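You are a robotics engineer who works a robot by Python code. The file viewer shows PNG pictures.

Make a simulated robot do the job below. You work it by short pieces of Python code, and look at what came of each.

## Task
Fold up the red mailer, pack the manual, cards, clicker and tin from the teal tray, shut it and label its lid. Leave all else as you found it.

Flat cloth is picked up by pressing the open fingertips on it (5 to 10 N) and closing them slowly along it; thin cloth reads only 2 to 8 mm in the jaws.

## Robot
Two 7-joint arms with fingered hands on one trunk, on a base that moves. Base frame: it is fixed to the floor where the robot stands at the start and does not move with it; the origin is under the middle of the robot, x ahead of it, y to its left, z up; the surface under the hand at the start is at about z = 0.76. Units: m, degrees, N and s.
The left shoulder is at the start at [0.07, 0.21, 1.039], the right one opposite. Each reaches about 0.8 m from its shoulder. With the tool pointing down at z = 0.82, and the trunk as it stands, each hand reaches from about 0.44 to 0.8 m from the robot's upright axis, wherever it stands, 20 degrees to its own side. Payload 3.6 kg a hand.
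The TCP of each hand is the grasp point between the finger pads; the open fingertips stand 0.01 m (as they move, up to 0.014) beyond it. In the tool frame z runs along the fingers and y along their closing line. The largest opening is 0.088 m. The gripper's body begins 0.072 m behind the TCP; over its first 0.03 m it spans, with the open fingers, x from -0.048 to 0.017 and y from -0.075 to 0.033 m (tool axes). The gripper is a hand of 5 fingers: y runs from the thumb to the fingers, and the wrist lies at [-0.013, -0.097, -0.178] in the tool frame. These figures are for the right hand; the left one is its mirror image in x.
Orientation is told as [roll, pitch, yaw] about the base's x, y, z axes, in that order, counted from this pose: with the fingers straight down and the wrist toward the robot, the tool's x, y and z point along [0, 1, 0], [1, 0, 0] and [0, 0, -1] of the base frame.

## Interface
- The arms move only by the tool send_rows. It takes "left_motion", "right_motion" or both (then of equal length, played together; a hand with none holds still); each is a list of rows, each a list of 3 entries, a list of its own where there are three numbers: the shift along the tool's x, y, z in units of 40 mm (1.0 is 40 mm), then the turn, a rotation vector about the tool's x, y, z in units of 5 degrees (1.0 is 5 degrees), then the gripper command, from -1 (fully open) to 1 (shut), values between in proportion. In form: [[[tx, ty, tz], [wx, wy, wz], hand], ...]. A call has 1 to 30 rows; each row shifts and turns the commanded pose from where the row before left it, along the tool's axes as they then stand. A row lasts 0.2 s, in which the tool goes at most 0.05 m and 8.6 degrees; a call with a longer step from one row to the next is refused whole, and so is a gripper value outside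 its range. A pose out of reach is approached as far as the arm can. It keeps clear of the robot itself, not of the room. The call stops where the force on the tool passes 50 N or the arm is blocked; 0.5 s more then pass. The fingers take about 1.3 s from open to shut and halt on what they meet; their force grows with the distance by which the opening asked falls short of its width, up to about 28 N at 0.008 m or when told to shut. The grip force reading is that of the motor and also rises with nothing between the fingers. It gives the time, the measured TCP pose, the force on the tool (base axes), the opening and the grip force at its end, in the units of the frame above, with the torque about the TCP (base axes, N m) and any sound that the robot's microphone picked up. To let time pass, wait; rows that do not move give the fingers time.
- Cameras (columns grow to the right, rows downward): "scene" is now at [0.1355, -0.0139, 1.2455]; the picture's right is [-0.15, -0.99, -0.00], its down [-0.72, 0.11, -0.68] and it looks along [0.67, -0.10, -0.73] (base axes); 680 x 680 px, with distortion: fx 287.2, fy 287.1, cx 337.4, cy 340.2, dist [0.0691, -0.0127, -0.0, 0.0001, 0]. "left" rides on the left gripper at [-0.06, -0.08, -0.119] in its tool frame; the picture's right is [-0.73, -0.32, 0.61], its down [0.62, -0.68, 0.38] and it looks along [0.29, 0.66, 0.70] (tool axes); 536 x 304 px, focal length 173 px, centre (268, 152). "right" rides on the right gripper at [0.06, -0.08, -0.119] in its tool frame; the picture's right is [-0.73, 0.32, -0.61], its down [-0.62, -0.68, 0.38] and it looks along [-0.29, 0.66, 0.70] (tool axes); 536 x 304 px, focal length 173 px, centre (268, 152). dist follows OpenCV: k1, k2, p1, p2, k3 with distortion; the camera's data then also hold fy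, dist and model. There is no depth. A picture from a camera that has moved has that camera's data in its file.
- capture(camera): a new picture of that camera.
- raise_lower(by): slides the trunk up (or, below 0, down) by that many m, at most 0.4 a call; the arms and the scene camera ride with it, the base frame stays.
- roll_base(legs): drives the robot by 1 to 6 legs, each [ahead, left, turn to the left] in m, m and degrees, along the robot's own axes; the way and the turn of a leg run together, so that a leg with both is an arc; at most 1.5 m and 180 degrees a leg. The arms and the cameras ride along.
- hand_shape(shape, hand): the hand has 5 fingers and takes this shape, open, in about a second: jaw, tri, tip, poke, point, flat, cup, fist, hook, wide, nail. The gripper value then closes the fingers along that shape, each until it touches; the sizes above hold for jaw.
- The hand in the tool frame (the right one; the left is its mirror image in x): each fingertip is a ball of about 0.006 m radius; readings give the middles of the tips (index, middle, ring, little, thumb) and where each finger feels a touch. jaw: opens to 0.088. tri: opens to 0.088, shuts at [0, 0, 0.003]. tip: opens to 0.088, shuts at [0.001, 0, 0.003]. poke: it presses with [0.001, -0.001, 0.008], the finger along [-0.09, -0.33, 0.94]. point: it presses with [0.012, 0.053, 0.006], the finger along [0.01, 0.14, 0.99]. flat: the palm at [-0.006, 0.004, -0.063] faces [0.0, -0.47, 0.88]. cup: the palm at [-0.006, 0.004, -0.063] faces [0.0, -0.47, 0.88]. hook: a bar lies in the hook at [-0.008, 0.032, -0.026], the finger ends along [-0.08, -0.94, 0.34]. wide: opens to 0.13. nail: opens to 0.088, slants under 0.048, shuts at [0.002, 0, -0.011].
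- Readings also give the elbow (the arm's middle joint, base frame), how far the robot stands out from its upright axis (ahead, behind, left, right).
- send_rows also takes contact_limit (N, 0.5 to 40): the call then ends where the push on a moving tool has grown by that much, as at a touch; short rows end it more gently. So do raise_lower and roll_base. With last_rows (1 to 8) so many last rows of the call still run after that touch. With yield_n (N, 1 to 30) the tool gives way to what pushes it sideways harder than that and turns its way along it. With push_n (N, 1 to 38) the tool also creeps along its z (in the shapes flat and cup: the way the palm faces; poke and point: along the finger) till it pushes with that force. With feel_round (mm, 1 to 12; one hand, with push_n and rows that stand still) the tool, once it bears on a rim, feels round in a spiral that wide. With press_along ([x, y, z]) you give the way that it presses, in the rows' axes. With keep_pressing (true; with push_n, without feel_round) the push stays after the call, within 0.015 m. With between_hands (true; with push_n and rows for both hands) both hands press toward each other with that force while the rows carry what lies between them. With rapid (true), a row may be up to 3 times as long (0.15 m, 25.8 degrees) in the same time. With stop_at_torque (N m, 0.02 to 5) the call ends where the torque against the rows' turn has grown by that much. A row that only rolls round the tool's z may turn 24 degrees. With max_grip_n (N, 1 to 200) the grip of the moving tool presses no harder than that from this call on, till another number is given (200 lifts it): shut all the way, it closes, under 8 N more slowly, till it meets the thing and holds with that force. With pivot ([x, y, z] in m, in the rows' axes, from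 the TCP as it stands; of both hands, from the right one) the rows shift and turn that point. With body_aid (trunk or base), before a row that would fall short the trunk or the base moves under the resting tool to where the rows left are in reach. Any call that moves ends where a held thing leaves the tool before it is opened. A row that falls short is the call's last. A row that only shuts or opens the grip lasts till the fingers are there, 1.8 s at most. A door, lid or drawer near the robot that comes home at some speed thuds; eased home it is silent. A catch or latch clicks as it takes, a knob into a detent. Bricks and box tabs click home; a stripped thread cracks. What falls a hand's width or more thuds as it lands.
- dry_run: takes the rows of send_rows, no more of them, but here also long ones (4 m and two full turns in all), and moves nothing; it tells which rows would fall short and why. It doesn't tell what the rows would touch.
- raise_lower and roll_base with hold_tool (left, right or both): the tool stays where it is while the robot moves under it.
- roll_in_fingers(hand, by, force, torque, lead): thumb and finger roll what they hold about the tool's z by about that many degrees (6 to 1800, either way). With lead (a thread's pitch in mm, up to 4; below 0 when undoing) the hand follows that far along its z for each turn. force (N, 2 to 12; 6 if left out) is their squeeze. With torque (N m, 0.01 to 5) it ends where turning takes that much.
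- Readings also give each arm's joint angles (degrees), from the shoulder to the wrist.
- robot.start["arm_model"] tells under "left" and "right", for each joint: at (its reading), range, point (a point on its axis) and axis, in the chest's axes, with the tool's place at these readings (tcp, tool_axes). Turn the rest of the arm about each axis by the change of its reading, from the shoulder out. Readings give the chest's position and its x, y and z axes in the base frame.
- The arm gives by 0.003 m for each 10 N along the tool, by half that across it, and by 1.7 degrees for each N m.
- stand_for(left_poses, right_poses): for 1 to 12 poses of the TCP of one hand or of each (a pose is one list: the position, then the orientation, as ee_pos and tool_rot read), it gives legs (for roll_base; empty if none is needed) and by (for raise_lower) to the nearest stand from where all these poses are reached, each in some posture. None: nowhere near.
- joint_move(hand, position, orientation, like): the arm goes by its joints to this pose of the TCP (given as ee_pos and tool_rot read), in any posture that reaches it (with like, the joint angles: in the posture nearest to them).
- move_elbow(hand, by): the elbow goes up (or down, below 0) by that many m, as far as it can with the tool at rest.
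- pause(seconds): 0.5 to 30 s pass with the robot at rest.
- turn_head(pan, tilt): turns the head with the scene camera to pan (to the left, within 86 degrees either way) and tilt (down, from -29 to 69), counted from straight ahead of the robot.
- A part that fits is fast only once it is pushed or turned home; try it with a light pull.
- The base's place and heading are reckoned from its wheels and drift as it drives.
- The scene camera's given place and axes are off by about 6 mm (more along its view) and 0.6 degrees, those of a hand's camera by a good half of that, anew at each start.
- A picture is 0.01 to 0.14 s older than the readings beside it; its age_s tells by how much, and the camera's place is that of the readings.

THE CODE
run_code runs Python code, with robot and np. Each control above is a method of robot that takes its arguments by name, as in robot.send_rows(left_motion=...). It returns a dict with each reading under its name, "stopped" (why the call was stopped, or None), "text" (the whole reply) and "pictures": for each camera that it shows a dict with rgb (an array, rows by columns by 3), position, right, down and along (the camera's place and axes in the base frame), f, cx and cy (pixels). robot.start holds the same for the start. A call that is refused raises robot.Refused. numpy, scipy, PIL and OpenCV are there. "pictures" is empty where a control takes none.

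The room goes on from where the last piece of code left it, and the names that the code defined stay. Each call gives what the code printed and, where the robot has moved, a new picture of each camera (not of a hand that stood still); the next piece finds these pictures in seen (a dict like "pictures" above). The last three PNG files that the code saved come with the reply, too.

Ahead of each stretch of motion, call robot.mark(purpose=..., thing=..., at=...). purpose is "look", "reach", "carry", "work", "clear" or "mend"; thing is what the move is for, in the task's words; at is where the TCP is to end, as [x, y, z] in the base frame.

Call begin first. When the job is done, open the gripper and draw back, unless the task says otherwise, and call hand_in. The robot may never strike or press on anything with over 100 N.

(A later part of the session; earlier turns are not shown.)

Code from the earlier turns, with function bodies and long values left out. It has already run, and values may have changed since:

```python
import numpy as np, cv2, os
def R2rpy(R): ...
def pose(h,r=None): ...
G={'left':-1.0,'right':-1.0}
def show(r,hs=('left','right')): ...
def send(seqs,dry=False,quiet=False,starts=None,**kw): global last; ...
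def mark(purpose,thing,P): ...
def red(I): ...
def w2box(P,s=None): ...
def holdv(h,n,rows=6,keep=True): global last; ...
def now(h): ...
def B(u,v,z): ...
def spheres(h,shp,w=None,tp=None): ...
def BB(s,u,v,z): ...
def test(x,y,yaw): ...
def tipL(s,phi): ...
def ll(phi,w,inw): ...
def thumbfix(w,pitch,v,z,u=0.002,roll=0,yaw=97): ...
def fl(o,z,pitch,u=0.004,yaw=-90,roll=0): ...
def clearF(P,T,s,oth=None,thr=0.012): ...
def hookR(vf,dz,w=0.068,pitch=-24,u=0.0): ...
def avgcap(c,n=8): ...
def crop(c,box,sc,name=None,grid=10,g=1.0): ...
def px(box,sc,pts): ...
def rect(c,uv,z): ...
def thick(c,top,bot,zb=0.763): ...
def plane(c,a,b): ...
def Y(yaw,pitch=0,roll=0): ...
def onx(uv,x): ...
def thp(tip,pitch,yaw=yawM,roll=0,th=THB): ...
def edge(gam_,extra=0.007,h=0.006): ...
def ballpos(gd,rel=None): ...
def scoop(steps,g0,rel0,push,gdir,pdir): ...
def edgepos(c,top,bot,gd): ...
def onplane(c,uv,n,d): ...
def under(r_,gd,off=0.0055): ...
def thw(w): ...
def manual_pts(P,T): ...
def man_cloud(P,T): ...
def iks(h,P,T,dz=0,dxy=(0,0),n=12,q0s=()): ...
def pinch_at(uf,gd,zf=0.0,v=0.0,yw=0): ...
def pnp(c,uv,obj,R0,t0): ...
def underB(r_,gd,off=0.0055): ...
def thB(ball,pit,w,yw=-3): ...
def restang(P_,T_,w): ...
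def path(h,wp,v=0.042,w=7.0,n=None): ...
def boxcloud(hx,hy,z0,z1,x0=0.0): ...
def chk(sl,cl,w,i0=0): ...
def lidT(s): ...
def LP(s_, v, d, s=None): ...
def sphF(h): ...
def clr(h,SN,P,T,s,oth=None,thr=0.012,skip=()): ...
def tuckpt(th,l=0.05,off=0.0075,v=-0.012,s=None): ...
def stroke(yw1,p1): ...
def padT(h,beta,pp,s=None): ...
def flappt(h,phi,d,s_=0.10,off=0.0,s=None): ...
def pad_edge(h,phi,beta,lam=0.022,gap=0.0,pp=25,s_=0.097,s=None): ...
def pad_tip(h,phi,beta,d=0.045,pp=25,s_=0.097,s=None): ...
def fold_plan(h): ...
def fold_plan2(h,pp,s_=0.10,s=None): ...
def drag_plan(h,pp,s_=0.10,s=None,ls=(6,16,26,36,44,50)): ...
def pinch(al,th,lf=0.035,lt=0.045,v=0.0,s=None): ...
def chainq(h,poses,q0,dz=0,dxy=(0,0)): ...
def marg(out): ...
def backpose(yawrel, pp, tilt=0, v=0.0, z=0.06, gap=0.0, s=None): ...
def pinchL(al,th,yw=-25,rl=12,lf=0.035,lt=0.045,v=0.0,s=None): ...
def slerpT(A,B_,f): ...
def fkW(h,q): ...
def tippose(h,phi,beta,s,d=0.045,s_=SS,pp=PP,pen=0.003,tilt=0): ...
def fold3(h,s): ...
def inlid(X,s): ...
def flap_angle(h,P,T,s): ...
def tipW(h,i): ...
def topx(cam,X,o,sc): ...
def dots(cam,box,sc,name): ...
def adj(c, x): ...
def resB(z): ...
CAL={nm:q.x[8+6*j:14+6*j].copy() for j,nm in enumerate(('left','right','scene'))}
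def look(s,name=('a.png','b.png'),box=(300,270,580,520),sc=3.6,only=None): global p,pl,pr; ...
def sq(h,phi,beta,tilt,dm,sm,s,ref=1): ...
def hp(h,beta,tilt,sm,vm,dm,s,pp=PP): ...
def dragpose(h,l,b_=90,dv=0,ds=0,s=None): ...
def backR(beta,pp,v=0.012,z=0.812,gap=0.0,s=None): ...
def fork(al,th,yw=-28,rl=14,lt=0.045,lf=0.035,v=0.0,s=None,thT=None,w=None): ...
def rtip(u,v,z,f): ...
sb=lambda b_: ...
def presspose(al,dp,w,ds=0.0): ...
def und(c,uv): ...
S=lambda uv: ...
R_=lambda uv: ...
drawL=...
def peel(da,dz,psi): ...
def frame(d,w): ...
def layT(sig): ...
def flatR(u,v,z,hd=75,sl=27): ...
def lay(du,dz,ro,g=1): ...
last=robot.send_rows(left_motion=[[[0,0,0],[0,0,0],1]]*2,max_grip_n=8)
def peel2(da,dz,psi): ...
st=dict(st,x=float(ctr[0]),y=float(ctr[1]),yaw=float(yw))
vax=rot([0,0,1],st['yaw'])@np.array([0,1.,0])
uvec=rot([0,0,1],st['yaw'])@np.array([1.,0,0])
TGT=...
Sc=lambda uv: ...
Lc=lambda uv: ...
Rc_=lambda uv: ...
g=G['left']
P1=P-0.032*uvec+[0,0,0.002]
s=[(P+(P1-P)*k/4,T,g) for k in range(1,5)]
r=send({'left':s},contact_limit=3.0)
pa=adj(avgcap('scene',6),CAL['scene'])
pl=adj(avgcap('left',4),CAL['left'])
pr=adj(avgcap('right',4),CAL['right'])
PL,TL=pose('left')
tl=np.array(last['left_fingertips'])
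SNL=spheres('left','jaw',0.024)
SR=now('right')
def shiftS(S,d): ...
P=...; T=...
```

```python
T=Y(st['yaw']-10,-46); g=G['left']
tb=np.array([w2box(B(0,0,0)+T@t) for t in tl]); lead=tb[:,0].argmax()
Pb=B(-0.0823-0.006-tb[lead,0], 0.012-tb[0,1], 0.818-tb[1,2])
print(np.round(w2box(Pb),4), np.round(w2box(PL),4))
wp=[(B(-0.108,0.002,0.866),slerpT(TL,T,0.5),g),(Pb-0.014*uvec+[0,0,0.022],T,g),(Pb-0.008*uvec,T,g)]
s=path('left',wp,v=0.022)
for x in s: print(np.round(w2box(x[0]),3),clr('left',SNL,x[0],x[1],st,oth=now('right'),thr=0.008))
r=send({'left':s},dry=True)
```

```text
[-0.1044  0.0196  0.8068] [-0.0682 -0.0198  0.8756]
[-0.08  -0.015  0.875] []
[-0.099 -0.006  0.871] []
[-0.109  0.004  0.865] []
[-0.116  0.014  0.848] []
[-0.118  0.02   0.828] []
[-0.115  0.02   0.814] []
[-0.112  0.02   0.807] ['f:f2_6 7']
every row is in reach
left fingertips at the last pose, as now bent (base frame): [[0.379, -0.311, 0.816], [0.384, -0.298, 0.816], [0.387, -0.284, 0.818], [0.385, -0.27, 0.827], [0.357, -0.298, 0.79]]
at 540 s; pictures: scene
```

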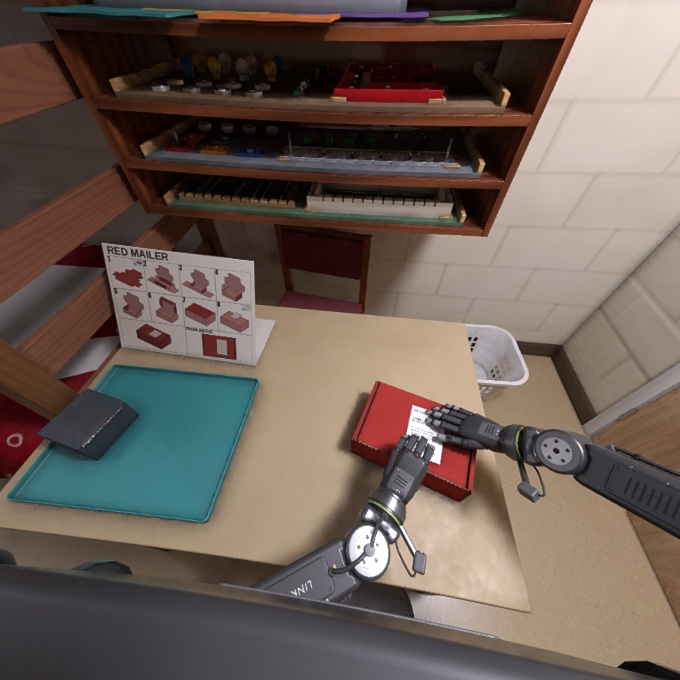

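```python
mark('reach','red mailer',Pb)
wp=[(B(-0.110,0.002,0.868),slerpT(TL,T,0.5),g),(Pb-0.016*uvec+[0,0,0.022],T,g),(Pb-0.011*uvec,T,g)]
s=path('left',wp,v=0.022)
r=send({'left':s})
if not r['stopped']:
    P0,_=pose('left'); P1=Pb+0.004*uvec
    r=send({'left':[(P0+(P1-P0)*k/6,T,g) for k in range(1,7)]},contact_limit=1.5)
print(np.round(w2box(pose('left')[0]),4)); show(r,('right',))
pa=adj(avgcap('scene',6),CAL['scene']); pr=adj(avgcap('right',4),CAL['right'])
drawL(pa,(375,385,475,485),10,'c2.png',TGT)
drawL(pr,(150,10,330,160),6,'c4.png',TGT)
```

```text
L pos [ 0.3192 -0.0805  0.8053] rpy [  0.2 -46.1 -26.7] F [ 0.2 -0.  -0.1] M [ 0.03 -0.03 -0.01] w 0.0239 gf 0.0 q [ -12   14  -60   92 -104  -35  107]
   > right_still pressing with: 15
   > right_touch: [-, [-0.0093, 0.0896, -0.0139], -, -, -]
   > left joints allow a turn about the tool's z of: [220.0, -60.0]
   > stops so far: 1, the hardest at 51 N
STOPPED: stopped in row 5 (left hand): the force on the tool changed by as much as was asked; the commanded pose now lies on the row's line, as far along as the tool got
L pos [ 0.3262 -0.0817  0.806 ] rpy [  0.2 -46.1 -26.7] F [-1.  -0.3 -0.3] M [ 0.03 -0.01  0.01] w 0.0233 gf 0.1 q [ -11   14  -59   92 -103  -34  107]
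   > left_touch: [-, [0.0111, 0.0341, -0.0003], -, -, -]
   > right_still pressing with: 15
   > right_touch: [-, [-0.0091, 0.0892, -0.0138], -, -, -]
   > left joints allow a turn about the tool's z of: [30.0, -60.0]
   > stops so far: 1, the hardest at 51 N
   > stopped in row 5 (left hand): the force on the tool changed by as much as was asked; the commanded pose now lies on the row's line, as far along as the tool got
[-0.1074  0.0207  0.806 ]
STOPPED: stopped in row 5 (left hand): the force on the tool changed by as much as was asked; the commanded pose now lies on the row's line, as far along as the tool got
R pos [ 0.4107 -0.2264  0.8123] rpy [-0.5 -8.6 58.5] F [ 1.1  1.1 16. ] M [ 1.05 -0.79  0.01] w 0.0002 gf 0.1 q [ 29  64 -70 100  95 -20 -50]
   > left_touch: [-, [0.0111, 0.0341, -0.0003], -, -, -]
   > right_still pressing with: 15
   > right_touch: [-, [-0.0091, 0.0892, -0.0138], -, -, -]
   > left joints allow a turn about the tool's z of: [30.0, -60.0]
   > stops so far: 1, the hardest at 51 N
   > stopped in row 5 (left hand): the force on the tool changed by as much as was asked; the commanded pose now lies on the row's line, as far along as the tool got
at 544 s; pictures: scene, left, c2.png, c4.png
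```

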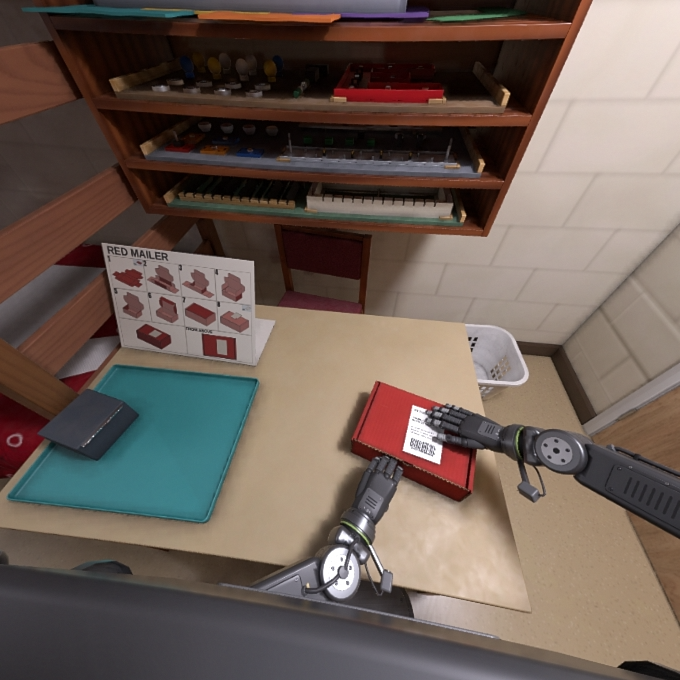

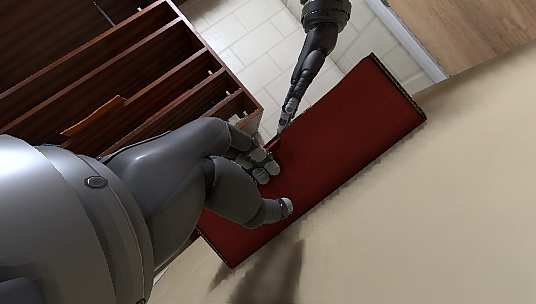

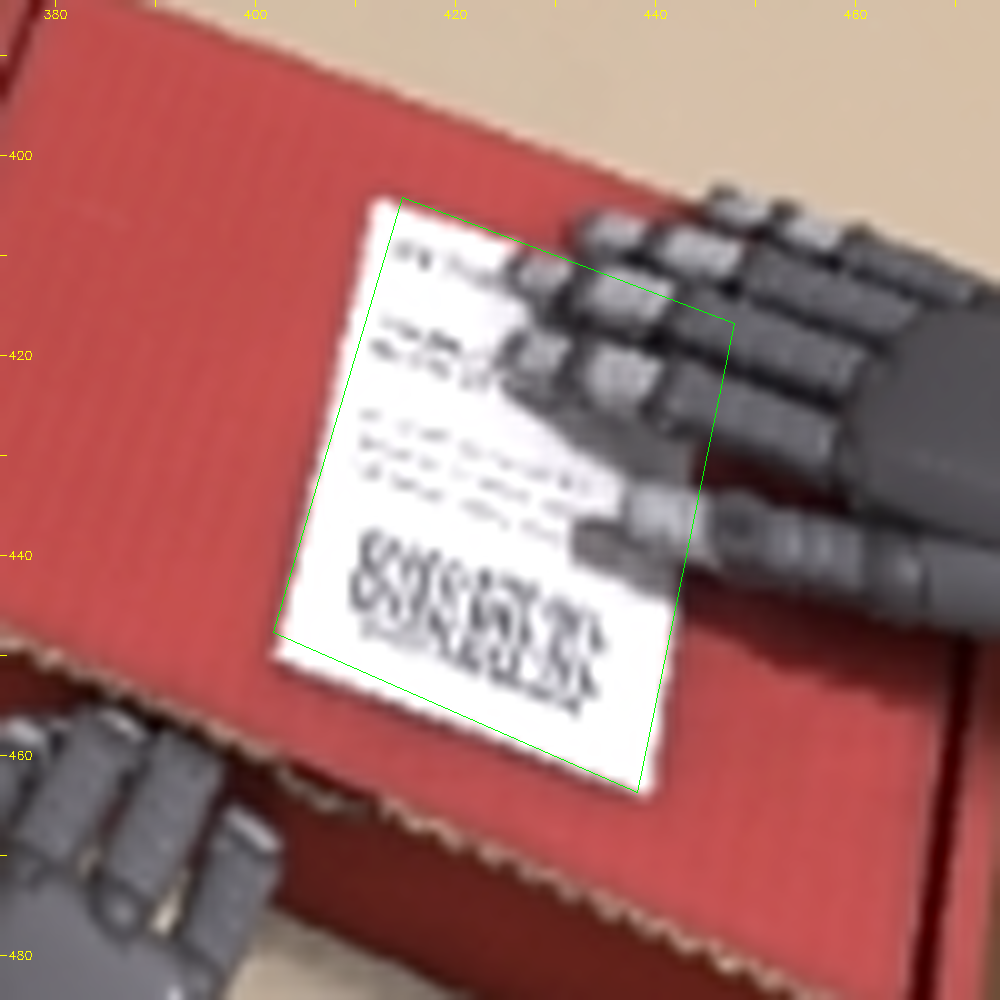

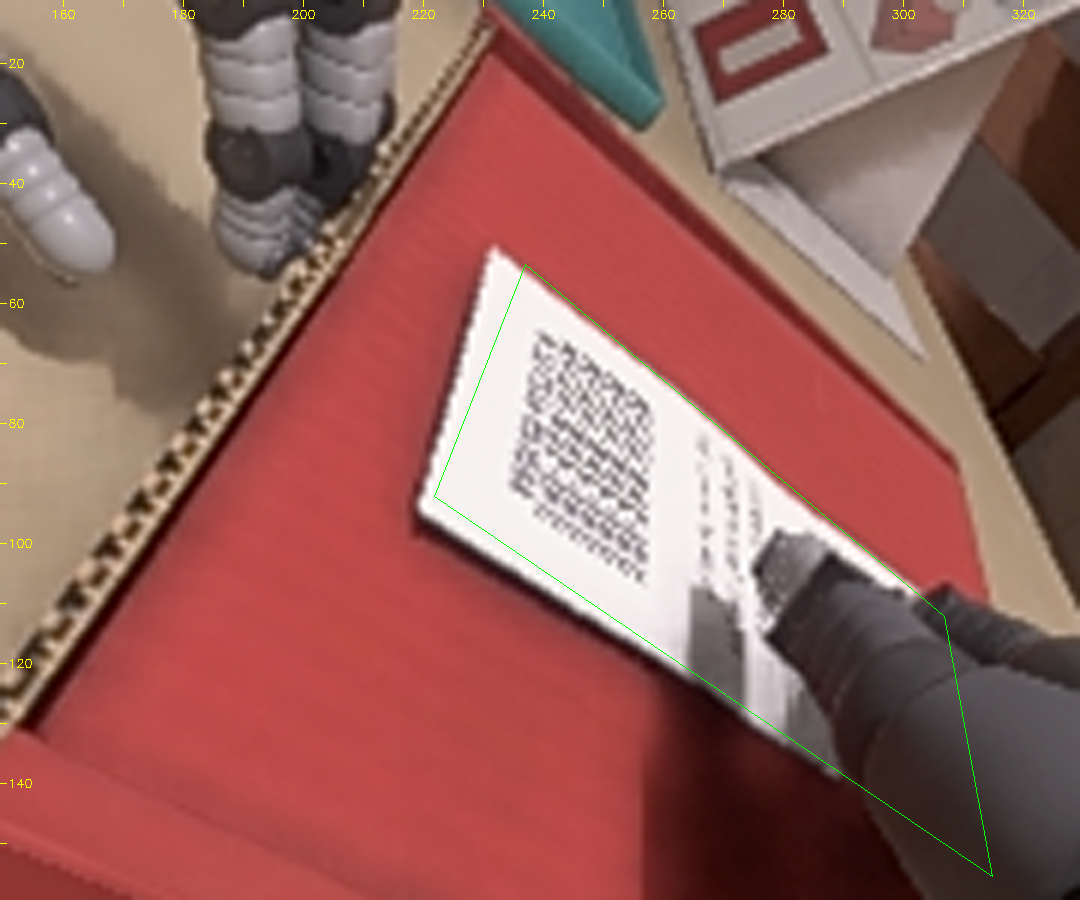

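```python
def strokeR(d,n,rows,keep=True):
    global last
    P,T=pose('right'); dn=[float(x) for x in T.T@np.array([0,0,-1.])]
    sh=[float(x) for x in T.T@np.array(d)/rows/0.04]
    last=robot.send_rows(right_motion=[[sh,[0,0,0],G['right']]]*rows,push_n=n,keep_pressing=keep,press_along=dn); show(last); 
    print('R tips',np.round([w2box(tipW('right',i)) for i in range(5)],4)); return last
PR,TR=pose('right')
mark('work','label',PR-0.092*uvec)
r=strokeR(-0.012*uvec,10,3)
pa=adj(avgcap('scene',6),CAL['scene']); pr=adj(avgcap('right',4),CAL['right'])
drawL(pa,(375,385,475,485),10,'c2.png',TGT)
drawL(pr,(150,10,330,160),6,'c4.png',TGT)
```

```text
L pos [ 0.3263 -0.0814  0.8062] rpy [  0.  -45.8 -26.5] F [-2.7  0.7  1.4] M [-0.02 -0.11  0.05] w 0.0227 gf 0.1 q [ -11   14  -59   92 -102  -34  106]
R pos [ 0.4008 -0.2249  0.8134] rpy [-0.5 -8.2 57.9] F [ 5.7  0.7 12.6] M [ 0.84 -0.64 -0.32] w 0.0002 gf 0.1 q [ 29  66 -72 103  90 -19 -44]
   > left_touch: [-, [0.0119, 0.0344, -0.0001], -, -, -]
   > right_still pressing with: 10
   > right_touch: [-, [-0.014, 0.0879, -0.0133], -, -, -]
   > right joints allow a turn about the tool's z of: [0.0, -200.0]
   > stops so far: 1, the hardest at 51 N
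R tips [[ 0.0153 -0.0185  0.8457]
 [ 0.0408 -0.0173  0.8417]
 [ 0.0519 -0.0256  0.8458]
 [ 0.0644 -0.0501  0.8549]
 [-0.0171 -0.0469  0.8594]]
at 545 s; pictures: scene, right, c2.png, c4.png
```

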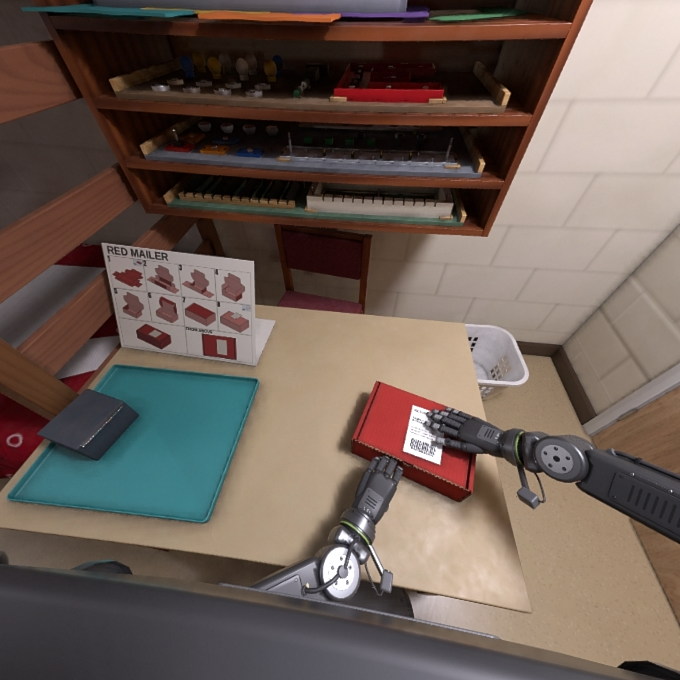

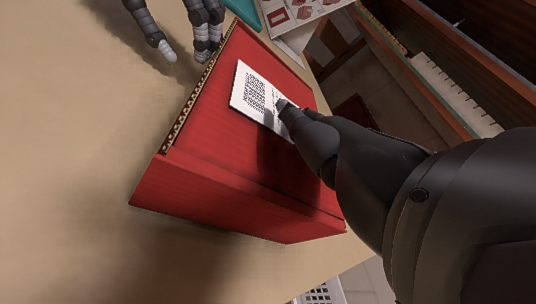

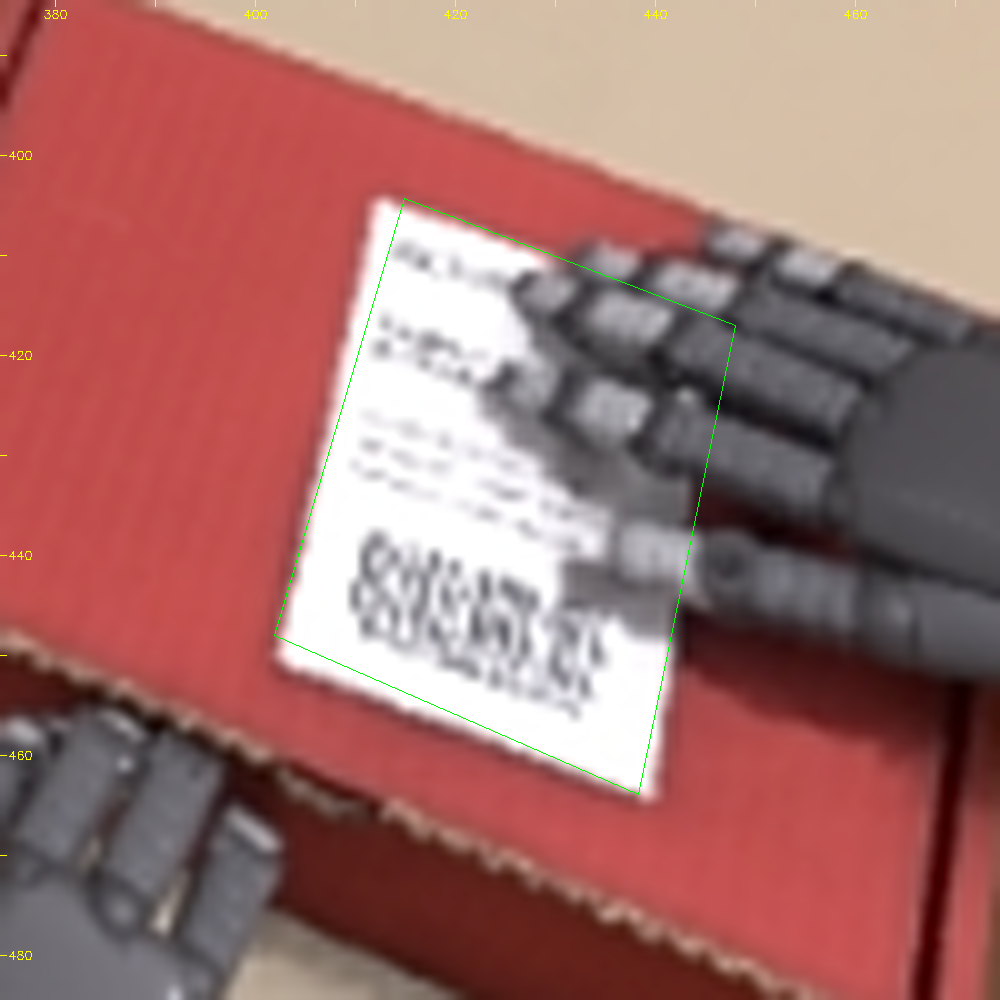

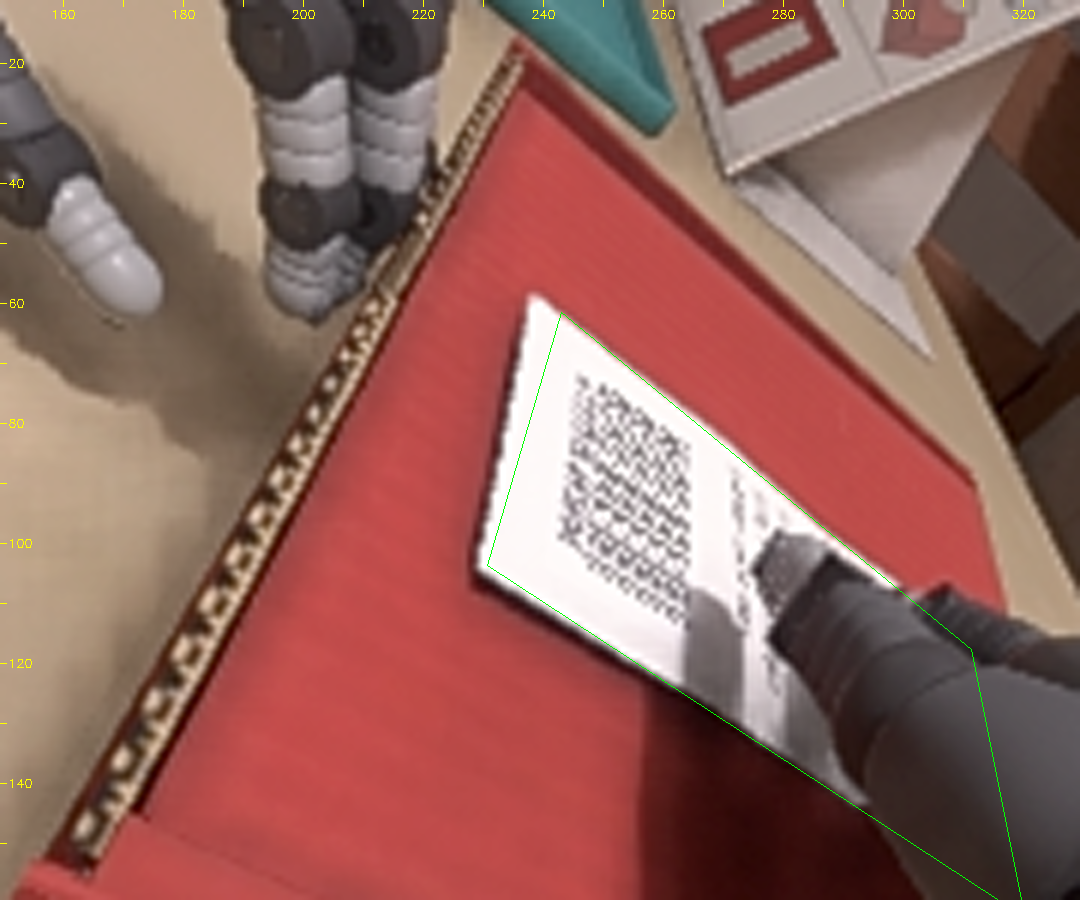

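```python
PR,TR=pose('right')
d=-0.091*uvec-0.002*vax
s=[(PR+d*k/12,TR,-1) for k in range(1,13)]
rr=send({'right':s},dry=True)
SNR=spheres('right',None,tp=last['right_fingertips'])
print(clr('right',SNR,PR+d,TR,st,oth=now('left'),thr=0.004))
if 'every row is in reach' in rr['text']:
    r=strokeR(d,11,14)
    pa=adj(avgcap('scene',6),CAL['scene']); pr=adj(avgcap('right',4),CAL['right']); pl=adj(avgcap('left',4),CAL['left'])
    drawL(pa,(340,360,500,520),6,'c2.png',TGT)
    drawL(pr,(200,30,400,230),5,'c4.png',TGT)
```

```text
every row is in reach
right fingertips at the last pose, as now bent (base frame): [[0.393, -0.348, 0.84], [0.418, -0.351, 0.835], [0.427, -0.361, 0.839], [0.437, -0.387, 0.849], [0.356, -0.371, 0.855]]
['f:f0_8 2', 'lid:f1_8 -4', 'tuck:f0_8 0', 'HAND f0_8-f0_5 26']
L pos [ 0.3262 -0.0818  0.8056] rpy [  0.  -45.7 -26.5] F [-3.   1.3  0. ] M [-0.04 -0.07  0.03] w 0.0236 gf 0.1 q [ -11   14  -59   92 -102  -34  106]
R pos [ 0.3121 -0.2034  0.8145] rpy [-0.1 -7.5 58.2] F [ 3.  -1.7  7.7] M [ 0.58 -0.37 -0.28] w 0.0002 gf 0.0 q [ 12  71 -66 118  50 -14 -10]
   > left_touch: [-, [0.0098, 0.0337, -0.0007], -, -, -]
   > right_still pressing with: 11
   > right_touch: [-, [-0.0108, 0.0879, -0.0116], -, -, -]
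   > right joints allow a turn about the tool's z of: [120.0, 0.0]
   > stops so far: 1, the hardest at 51 N
R tips [[-0.0759 -0.0228  0.8459]
 [-0.0544 -0.0206  0.842 ]
 [-0.0394 -0.0297  0.8458]
 [-0.0266 -0.054   0.8549]
 [-0.108  -0.0513  0.8602]]
at 549 s; pictures: scene, right, c2.png, c4.png
```

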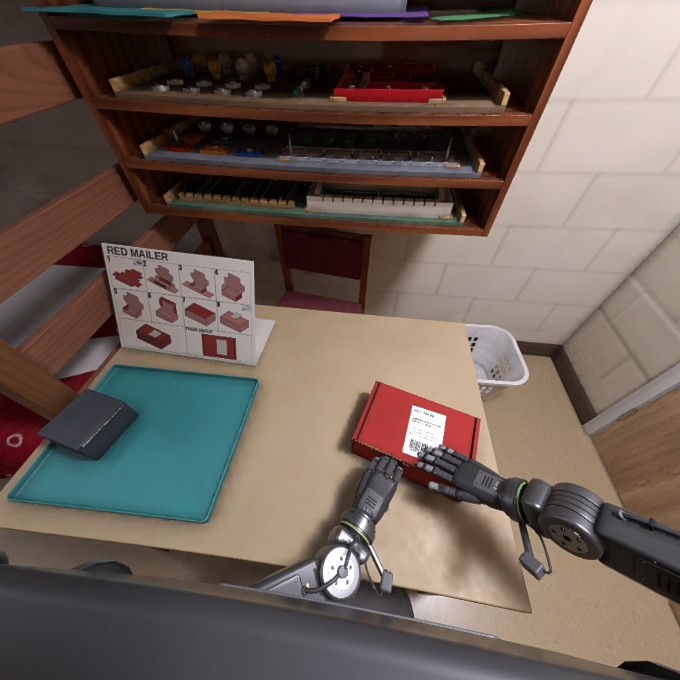

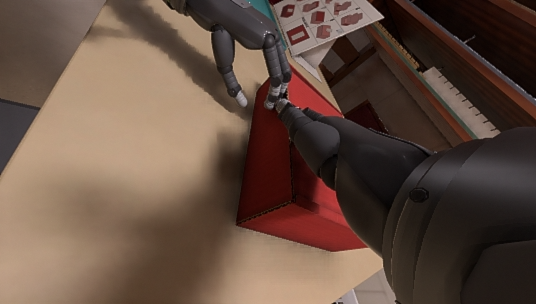

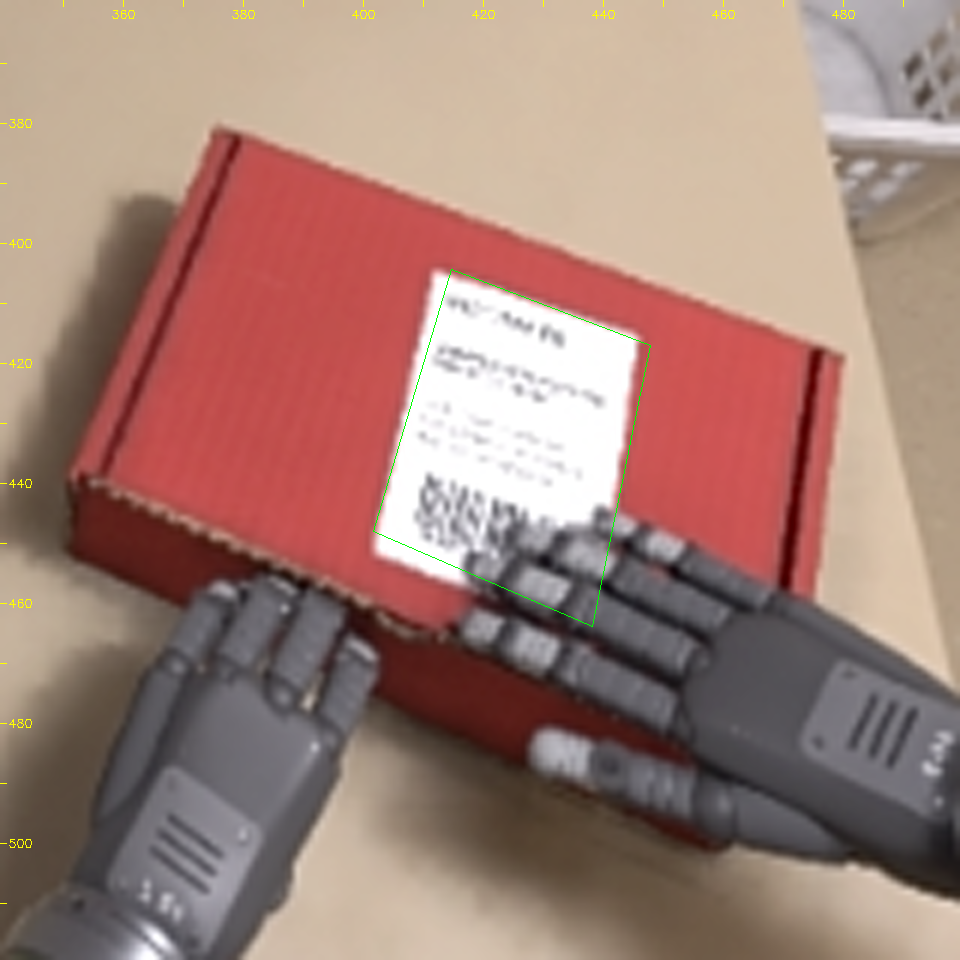

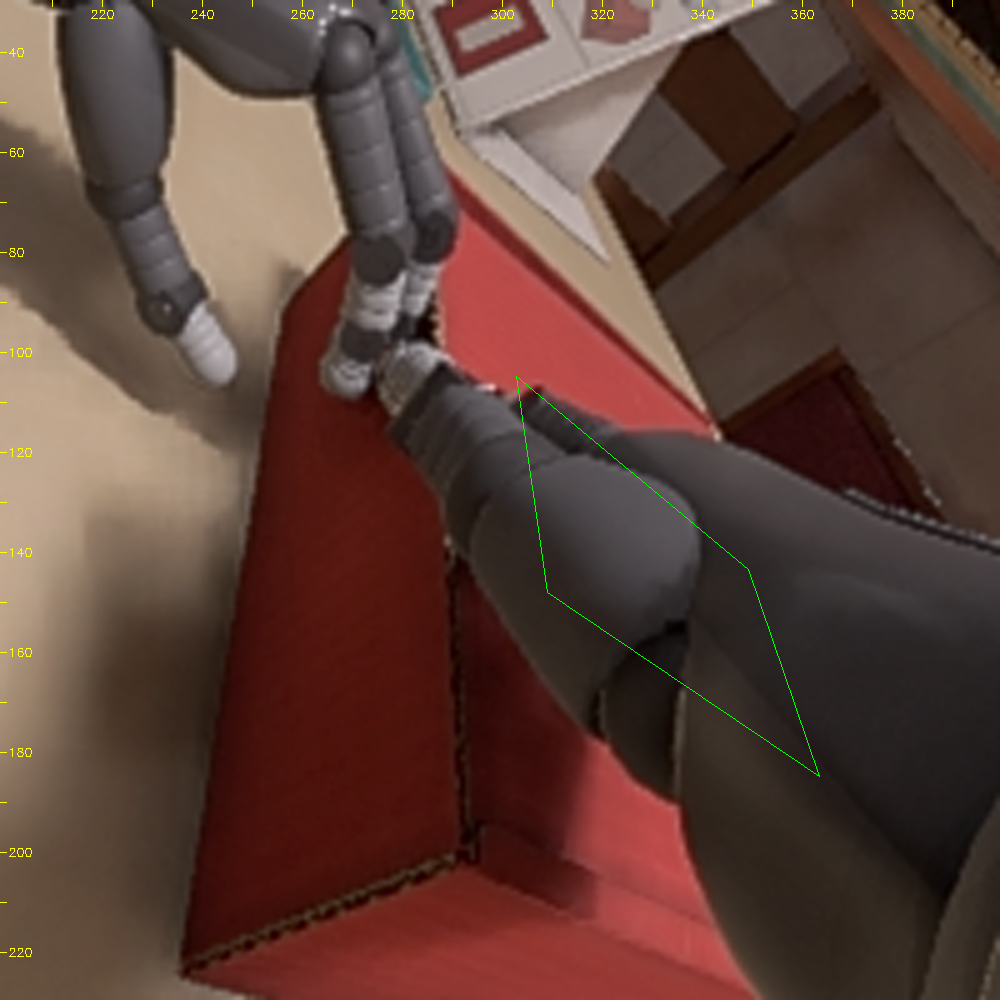

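```python
r=holdv('right',14,rows=5,keep=False)
print('R tips',np.round([w2box(tipW('right',i)) for i in range(5)],4))
PR,TR=pose('right')
# far end of the left lane, fingertips 12 mm up
Pg,Tg,_=flatR(0.046,0.002,0.857)
print(np.round(R2rpy(Tg),1),np.round(R2rpy(TR),1),np.round(w2box(Pg),4),np.round(w2box(PR),4))
```

```text
R pos [ 0.3104 -0.2041  0.8099] rpy [-0.2 -8.  57.9] F [ 2.6 -3.3 10.4] M [ 0.82 -0.55 -0.3 ] w 0.0806 gf 0.1 q [ 12  71 -66 117  51 -13 -10]
   > left_mean force: [-3.16, 0.26, 0.34]
   > left_touch: [-, [0.011, 0.0334, -0.0012], -, -, -]
   > right_mean force: [2.79, -1.72, 9.56]
   > right_touch: [[0.0137, 0.0785, -0.0185], [-0.009, 0.0905, -0.0156], [-0.0282, 0.0821, -0.0158], -, -]
   > right joints allow a turn about the tool's z of: [120.0, 0.0]
   > stops so far: 1, the hardest at 51 N
R tips [[-0.0756 -0.0238  0.8416]
 [-0.0547 -0.0185  0.8401]
 [-0.0409 -0.0333  0.8424]
 [-0.0279 -0.0558  0.8509]
 [-0.1094 -0.0527  0.8559]]
[  0.  -10.   58.4] [-0.2 -8.  57.9] [ 0.0154 -0.0775  0.8258] [-0.0876 -0.1011  0.8099]
at 550 s; pictures: scene, right
```

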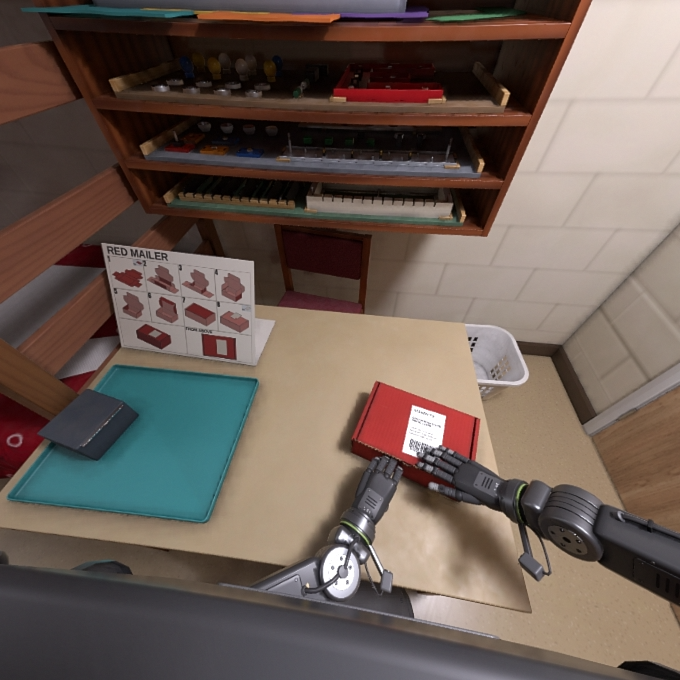

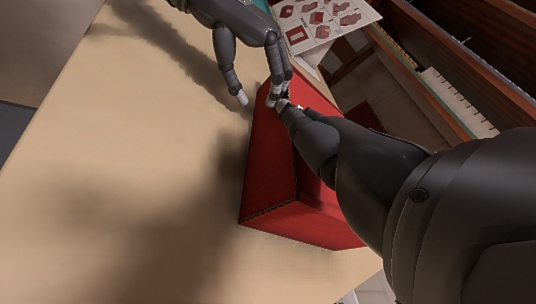

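```python
Pg,Tg,_=flatR(0.046,0.000,0.862)
mark('reach','label',Pg)
s=path('right',[(PR+[0,0,0.02],TR,-1),(PR+0.03*uvec+[0,0,0.027],TR,-1),(Pg+[0,0,0.002],Tg,-1)],v=0.022)
rr=send({'right':s},dry=True)
if 'every row is in reach' in rr['text']:
    r=send({'right':s}); show(r,('left',))
    print('R tips',np.round([w2box(tipW('right',i)) for i in range(5)],4))
    pa=adj(avgcap('scene',6),CAL['scene']); pr=adj(avgcap('right',6),CAL['right']); pl=adj(avgcap('left',4),CAL['left'])
    crop(pa,(375,385,475,485),10,'c2.png',g=0.8)
    crop(pr,(170,30,330,180),6,'c4.png',g=0.8)
```

```text
every row is in reach
right fingertips at the last pose, as now bent (base frame): [[0.499, -0.343, 0.858], [0.519, -0.341, 0.857], [0.532, -0.357, 0.859], [0.542, -0.381, 0.867], [0.461, -0.367, 0.873]]
R pos [ 0.4152 -0.2112  0.8257] rpy [ 0.3 -8.2 58.8] F [1.  0.4 0.4] M [ 0.01 -0.02 -0.02] w 0.0806 gf 0.0 q [ 30  64 -69 103  88 -23 -41]
   > left_touch: [-, [0.0105, 0.0352, -0.0006], -, -, -]
   > right joints allow a turn about the tool's z of: [0.0, -190.0]
   > stops so far: 1, the hardest at 51 N
L pos [ 0.3267 -0.0834  0.8059] rpy [  0.  -45.7 -26.5] F [-1.4  0.8  0.2] M [-0.03 -0.07  0.02] w 0.0234 gf 0.0 q [ -11   13  -59   92 -102  -34  106]
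   > left_touch: [-, [0.0105, 0.0352, -0.0006], -, -, -]
   > right joints allow a turn about the tool's z of: [0.0, -190.0]
   > stops so far: 1, the hardest at 51 N
R tips [[ 0.0246 -0.0009  0.8584]
 [ 0.0446  0.0028  0.856 ]
 [ 0.0604 -0.0098  0.8574]
 [ 0.074  -0.0319  0.8666]
 [-0.0074 -0.0302  0.8721]]
at 553 s; pictures: scene, right, c2.png, c4.png
```

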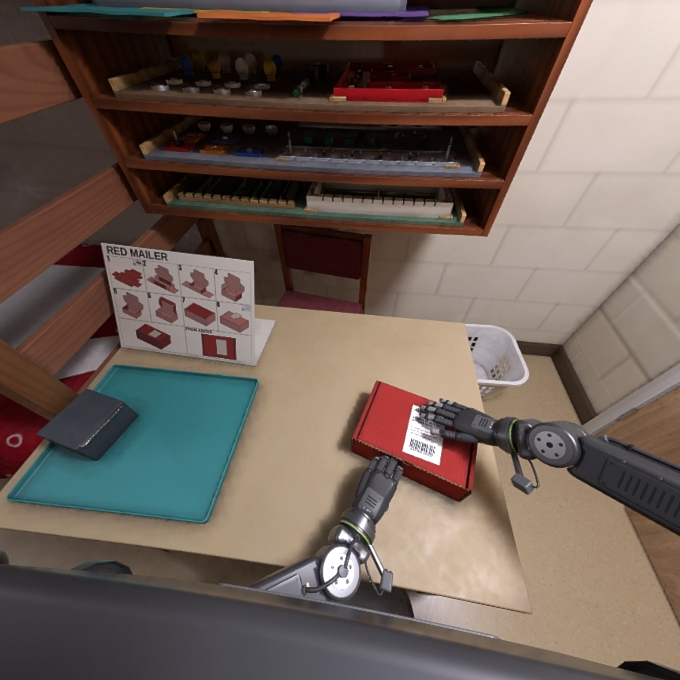

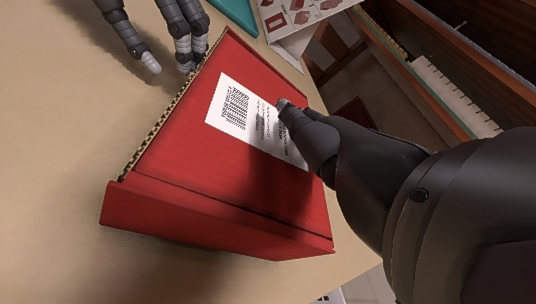

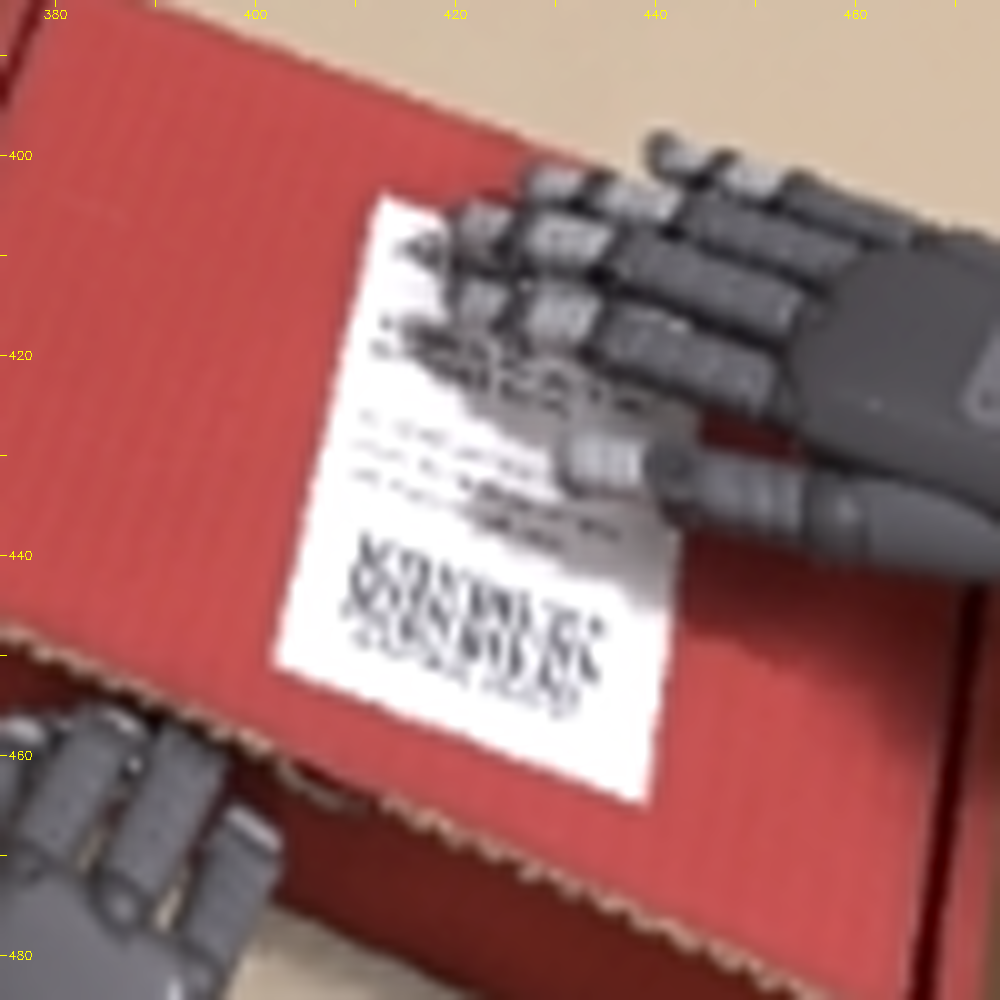

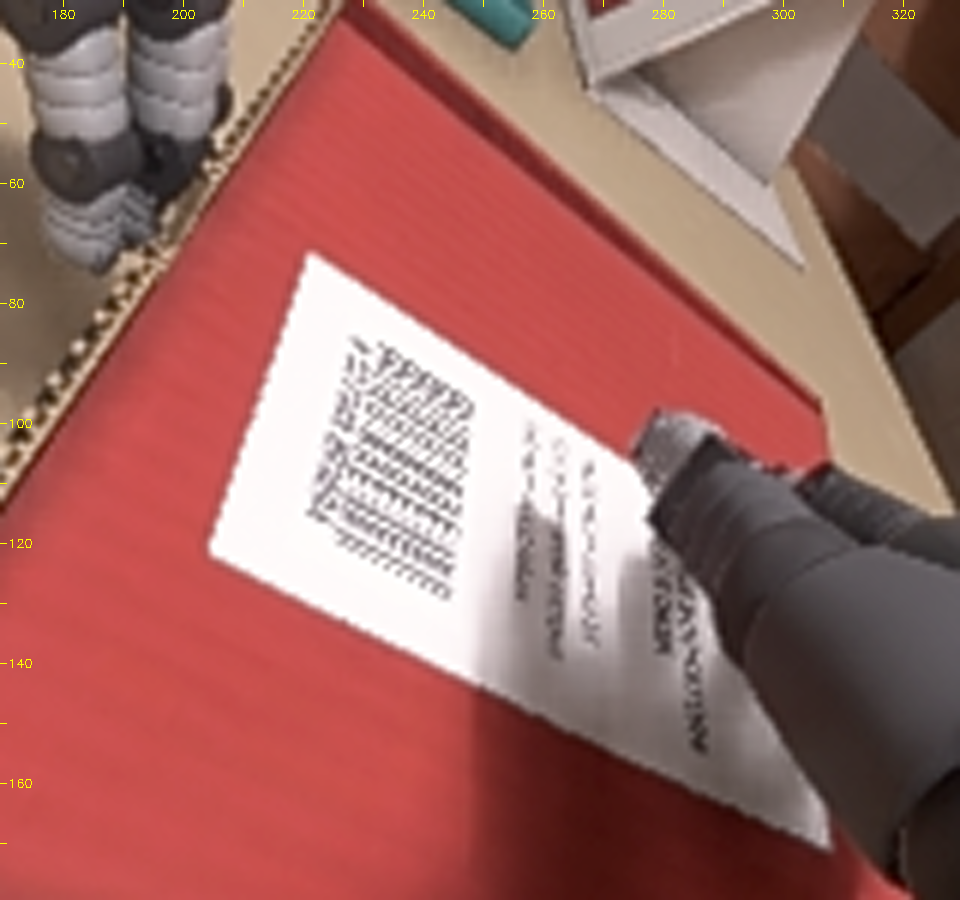

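```python
PR,TR=pose('right')
SNR=spheres('right',None,tp=last['right_fingertips'])
for du,dv in ((-0.08,0),(-0.085,-0.004),(-0.09,-0.006)):
    print(du,dv,clr('right',SNR,PR+du*uvec+dv*vax+[0,0,-0.014],TR,st,oth=now('left'),thr=0.004))
```

```text
-0.08 0 ['lid:f1_8 -4', 'HAND f0_8-f0_5 29']
-0.085 -0.004 ['lid:f1_8 -4', 'HAND f0_8-f0_5 25']
-0.09 -0.006 ['lid:f1_8 -4', 'HAND f0_8-f0_5 22']
at 553 s; pictures: none, as the robot has not moved
```

```python
d=-0.088*uvec-0.003*vax
mark('work','label',PR+d+[0,0,-0.014])
r=send({'right':[(PR+np.array([0,0,-0.004])*k-0.0006*k*vax,TR,-1) for k in range(1,6)]},contact_limit=4)
print('R tips',np.round([w2box(tipW('right',i)) for i in range(5)],4))
P,T=pose('right'); dn=[float(x) for x in T.T@np.array([0,0,-1.])]
sh=[float(x) for x in T.T@d/16/0.04]
z=[[0,0,0],[0,0,0],-1]
last=r=robot.send_rows(right_motion=[z]*4+[[sh,[0,0,0],-1]]*16+[z]*2,push_n=14,press_along=dn); show(r)
print('R tips',np.round([w2box(tipW('right',i)) for i in range(5)],4))
pa=adj(avgcap('scene',6),CAL['scene'])
drawL(pa,(340,360,500,520),6,'c2.png',TGT)
```

```text
STOPPED: stopped in row 5 (right hand): the force on the tool changed by as much as was asked; the commanded pose now lies on the row's line, as far along as the tool got
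R pos [ 0.4154 -0.2133  0.8143] rpy [ 0.2 -8.5 58.8] F [-0.7 -0.8  2.3] M [ 0.11 -0.09 -0.03] w 0.0806 gf 0.1 q [ 29  62 -69 100  91 -22 -45]
   > left_touch: [-, [0.0106, 0.0349, -0.0006], -, -, -]
   > right_touch: [-, [-0.0086, 0.0896, -0.0145], -, -, -]
   > right joints allow a turn about the tool's z of: [0.0, -190.0]
   > stops so far: 1, the hardest at 51 N
   > stopped in row 5 (right hand): the force on the tool changed by as much as was asked; the commanded pose now lies on the row's line, as far along as the tool got
R tips [[ 0.0253 -0.003   0.8474]
 [ 0.0457  0.002   0.8453]
 [ 0.0611 -0.012   0.8465]
 [ 0.0747 -0.0341  0.8556]
 [-0.0067 -0.0324  0.8609]]
L pos [ 0.3263 -0.0833  0.8059] rpy [ -0.1 -45.7 -26.5] F [-0.7  0.7 -0.6] M [ 0.04 -0.01  0.04] w 0.023 gf 0.0 q [ -11   13  -59   92 -102  -34  106]
R pos [ 0.3316 -0.1895  0.809 ] rpy [  0.  -10.5  58.2] F [ 4.1 -1.9 15.2] M [ 0.91 -0.65 -0.38] w 0.0806 gf 0.1 q [ 14  67 -65 114  59 -13 -19]
   > left_mean force: [-0.95, -0.13, -0.05]
   > left_touch: [-, [0.0099, 0.0341, -0.0002], -, -, -]
   > right_mean force: [5.03, -0.5, 14.17]
   > right_touch: [-, [-0.0087, 0.089, -0.0134], [-0.0271, 0.0797, -0.0161], -, -]
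   > right joints allow a turn about the tool's z of: [120.0, 0.0]
   > stops so far: 1, the hardest at 51 N
R tips [[-0.0614 -0.0058  0.8433]
 [-0.0408 -0.0024  0.8418]
 [-0.0251 -0.0142  0.8409]
 [-0.0124 -0.0372  0.8525]
 [-0.0939 -0.0348  0.8569]]
at 559 s; pictures: scene, right, c2.png
```

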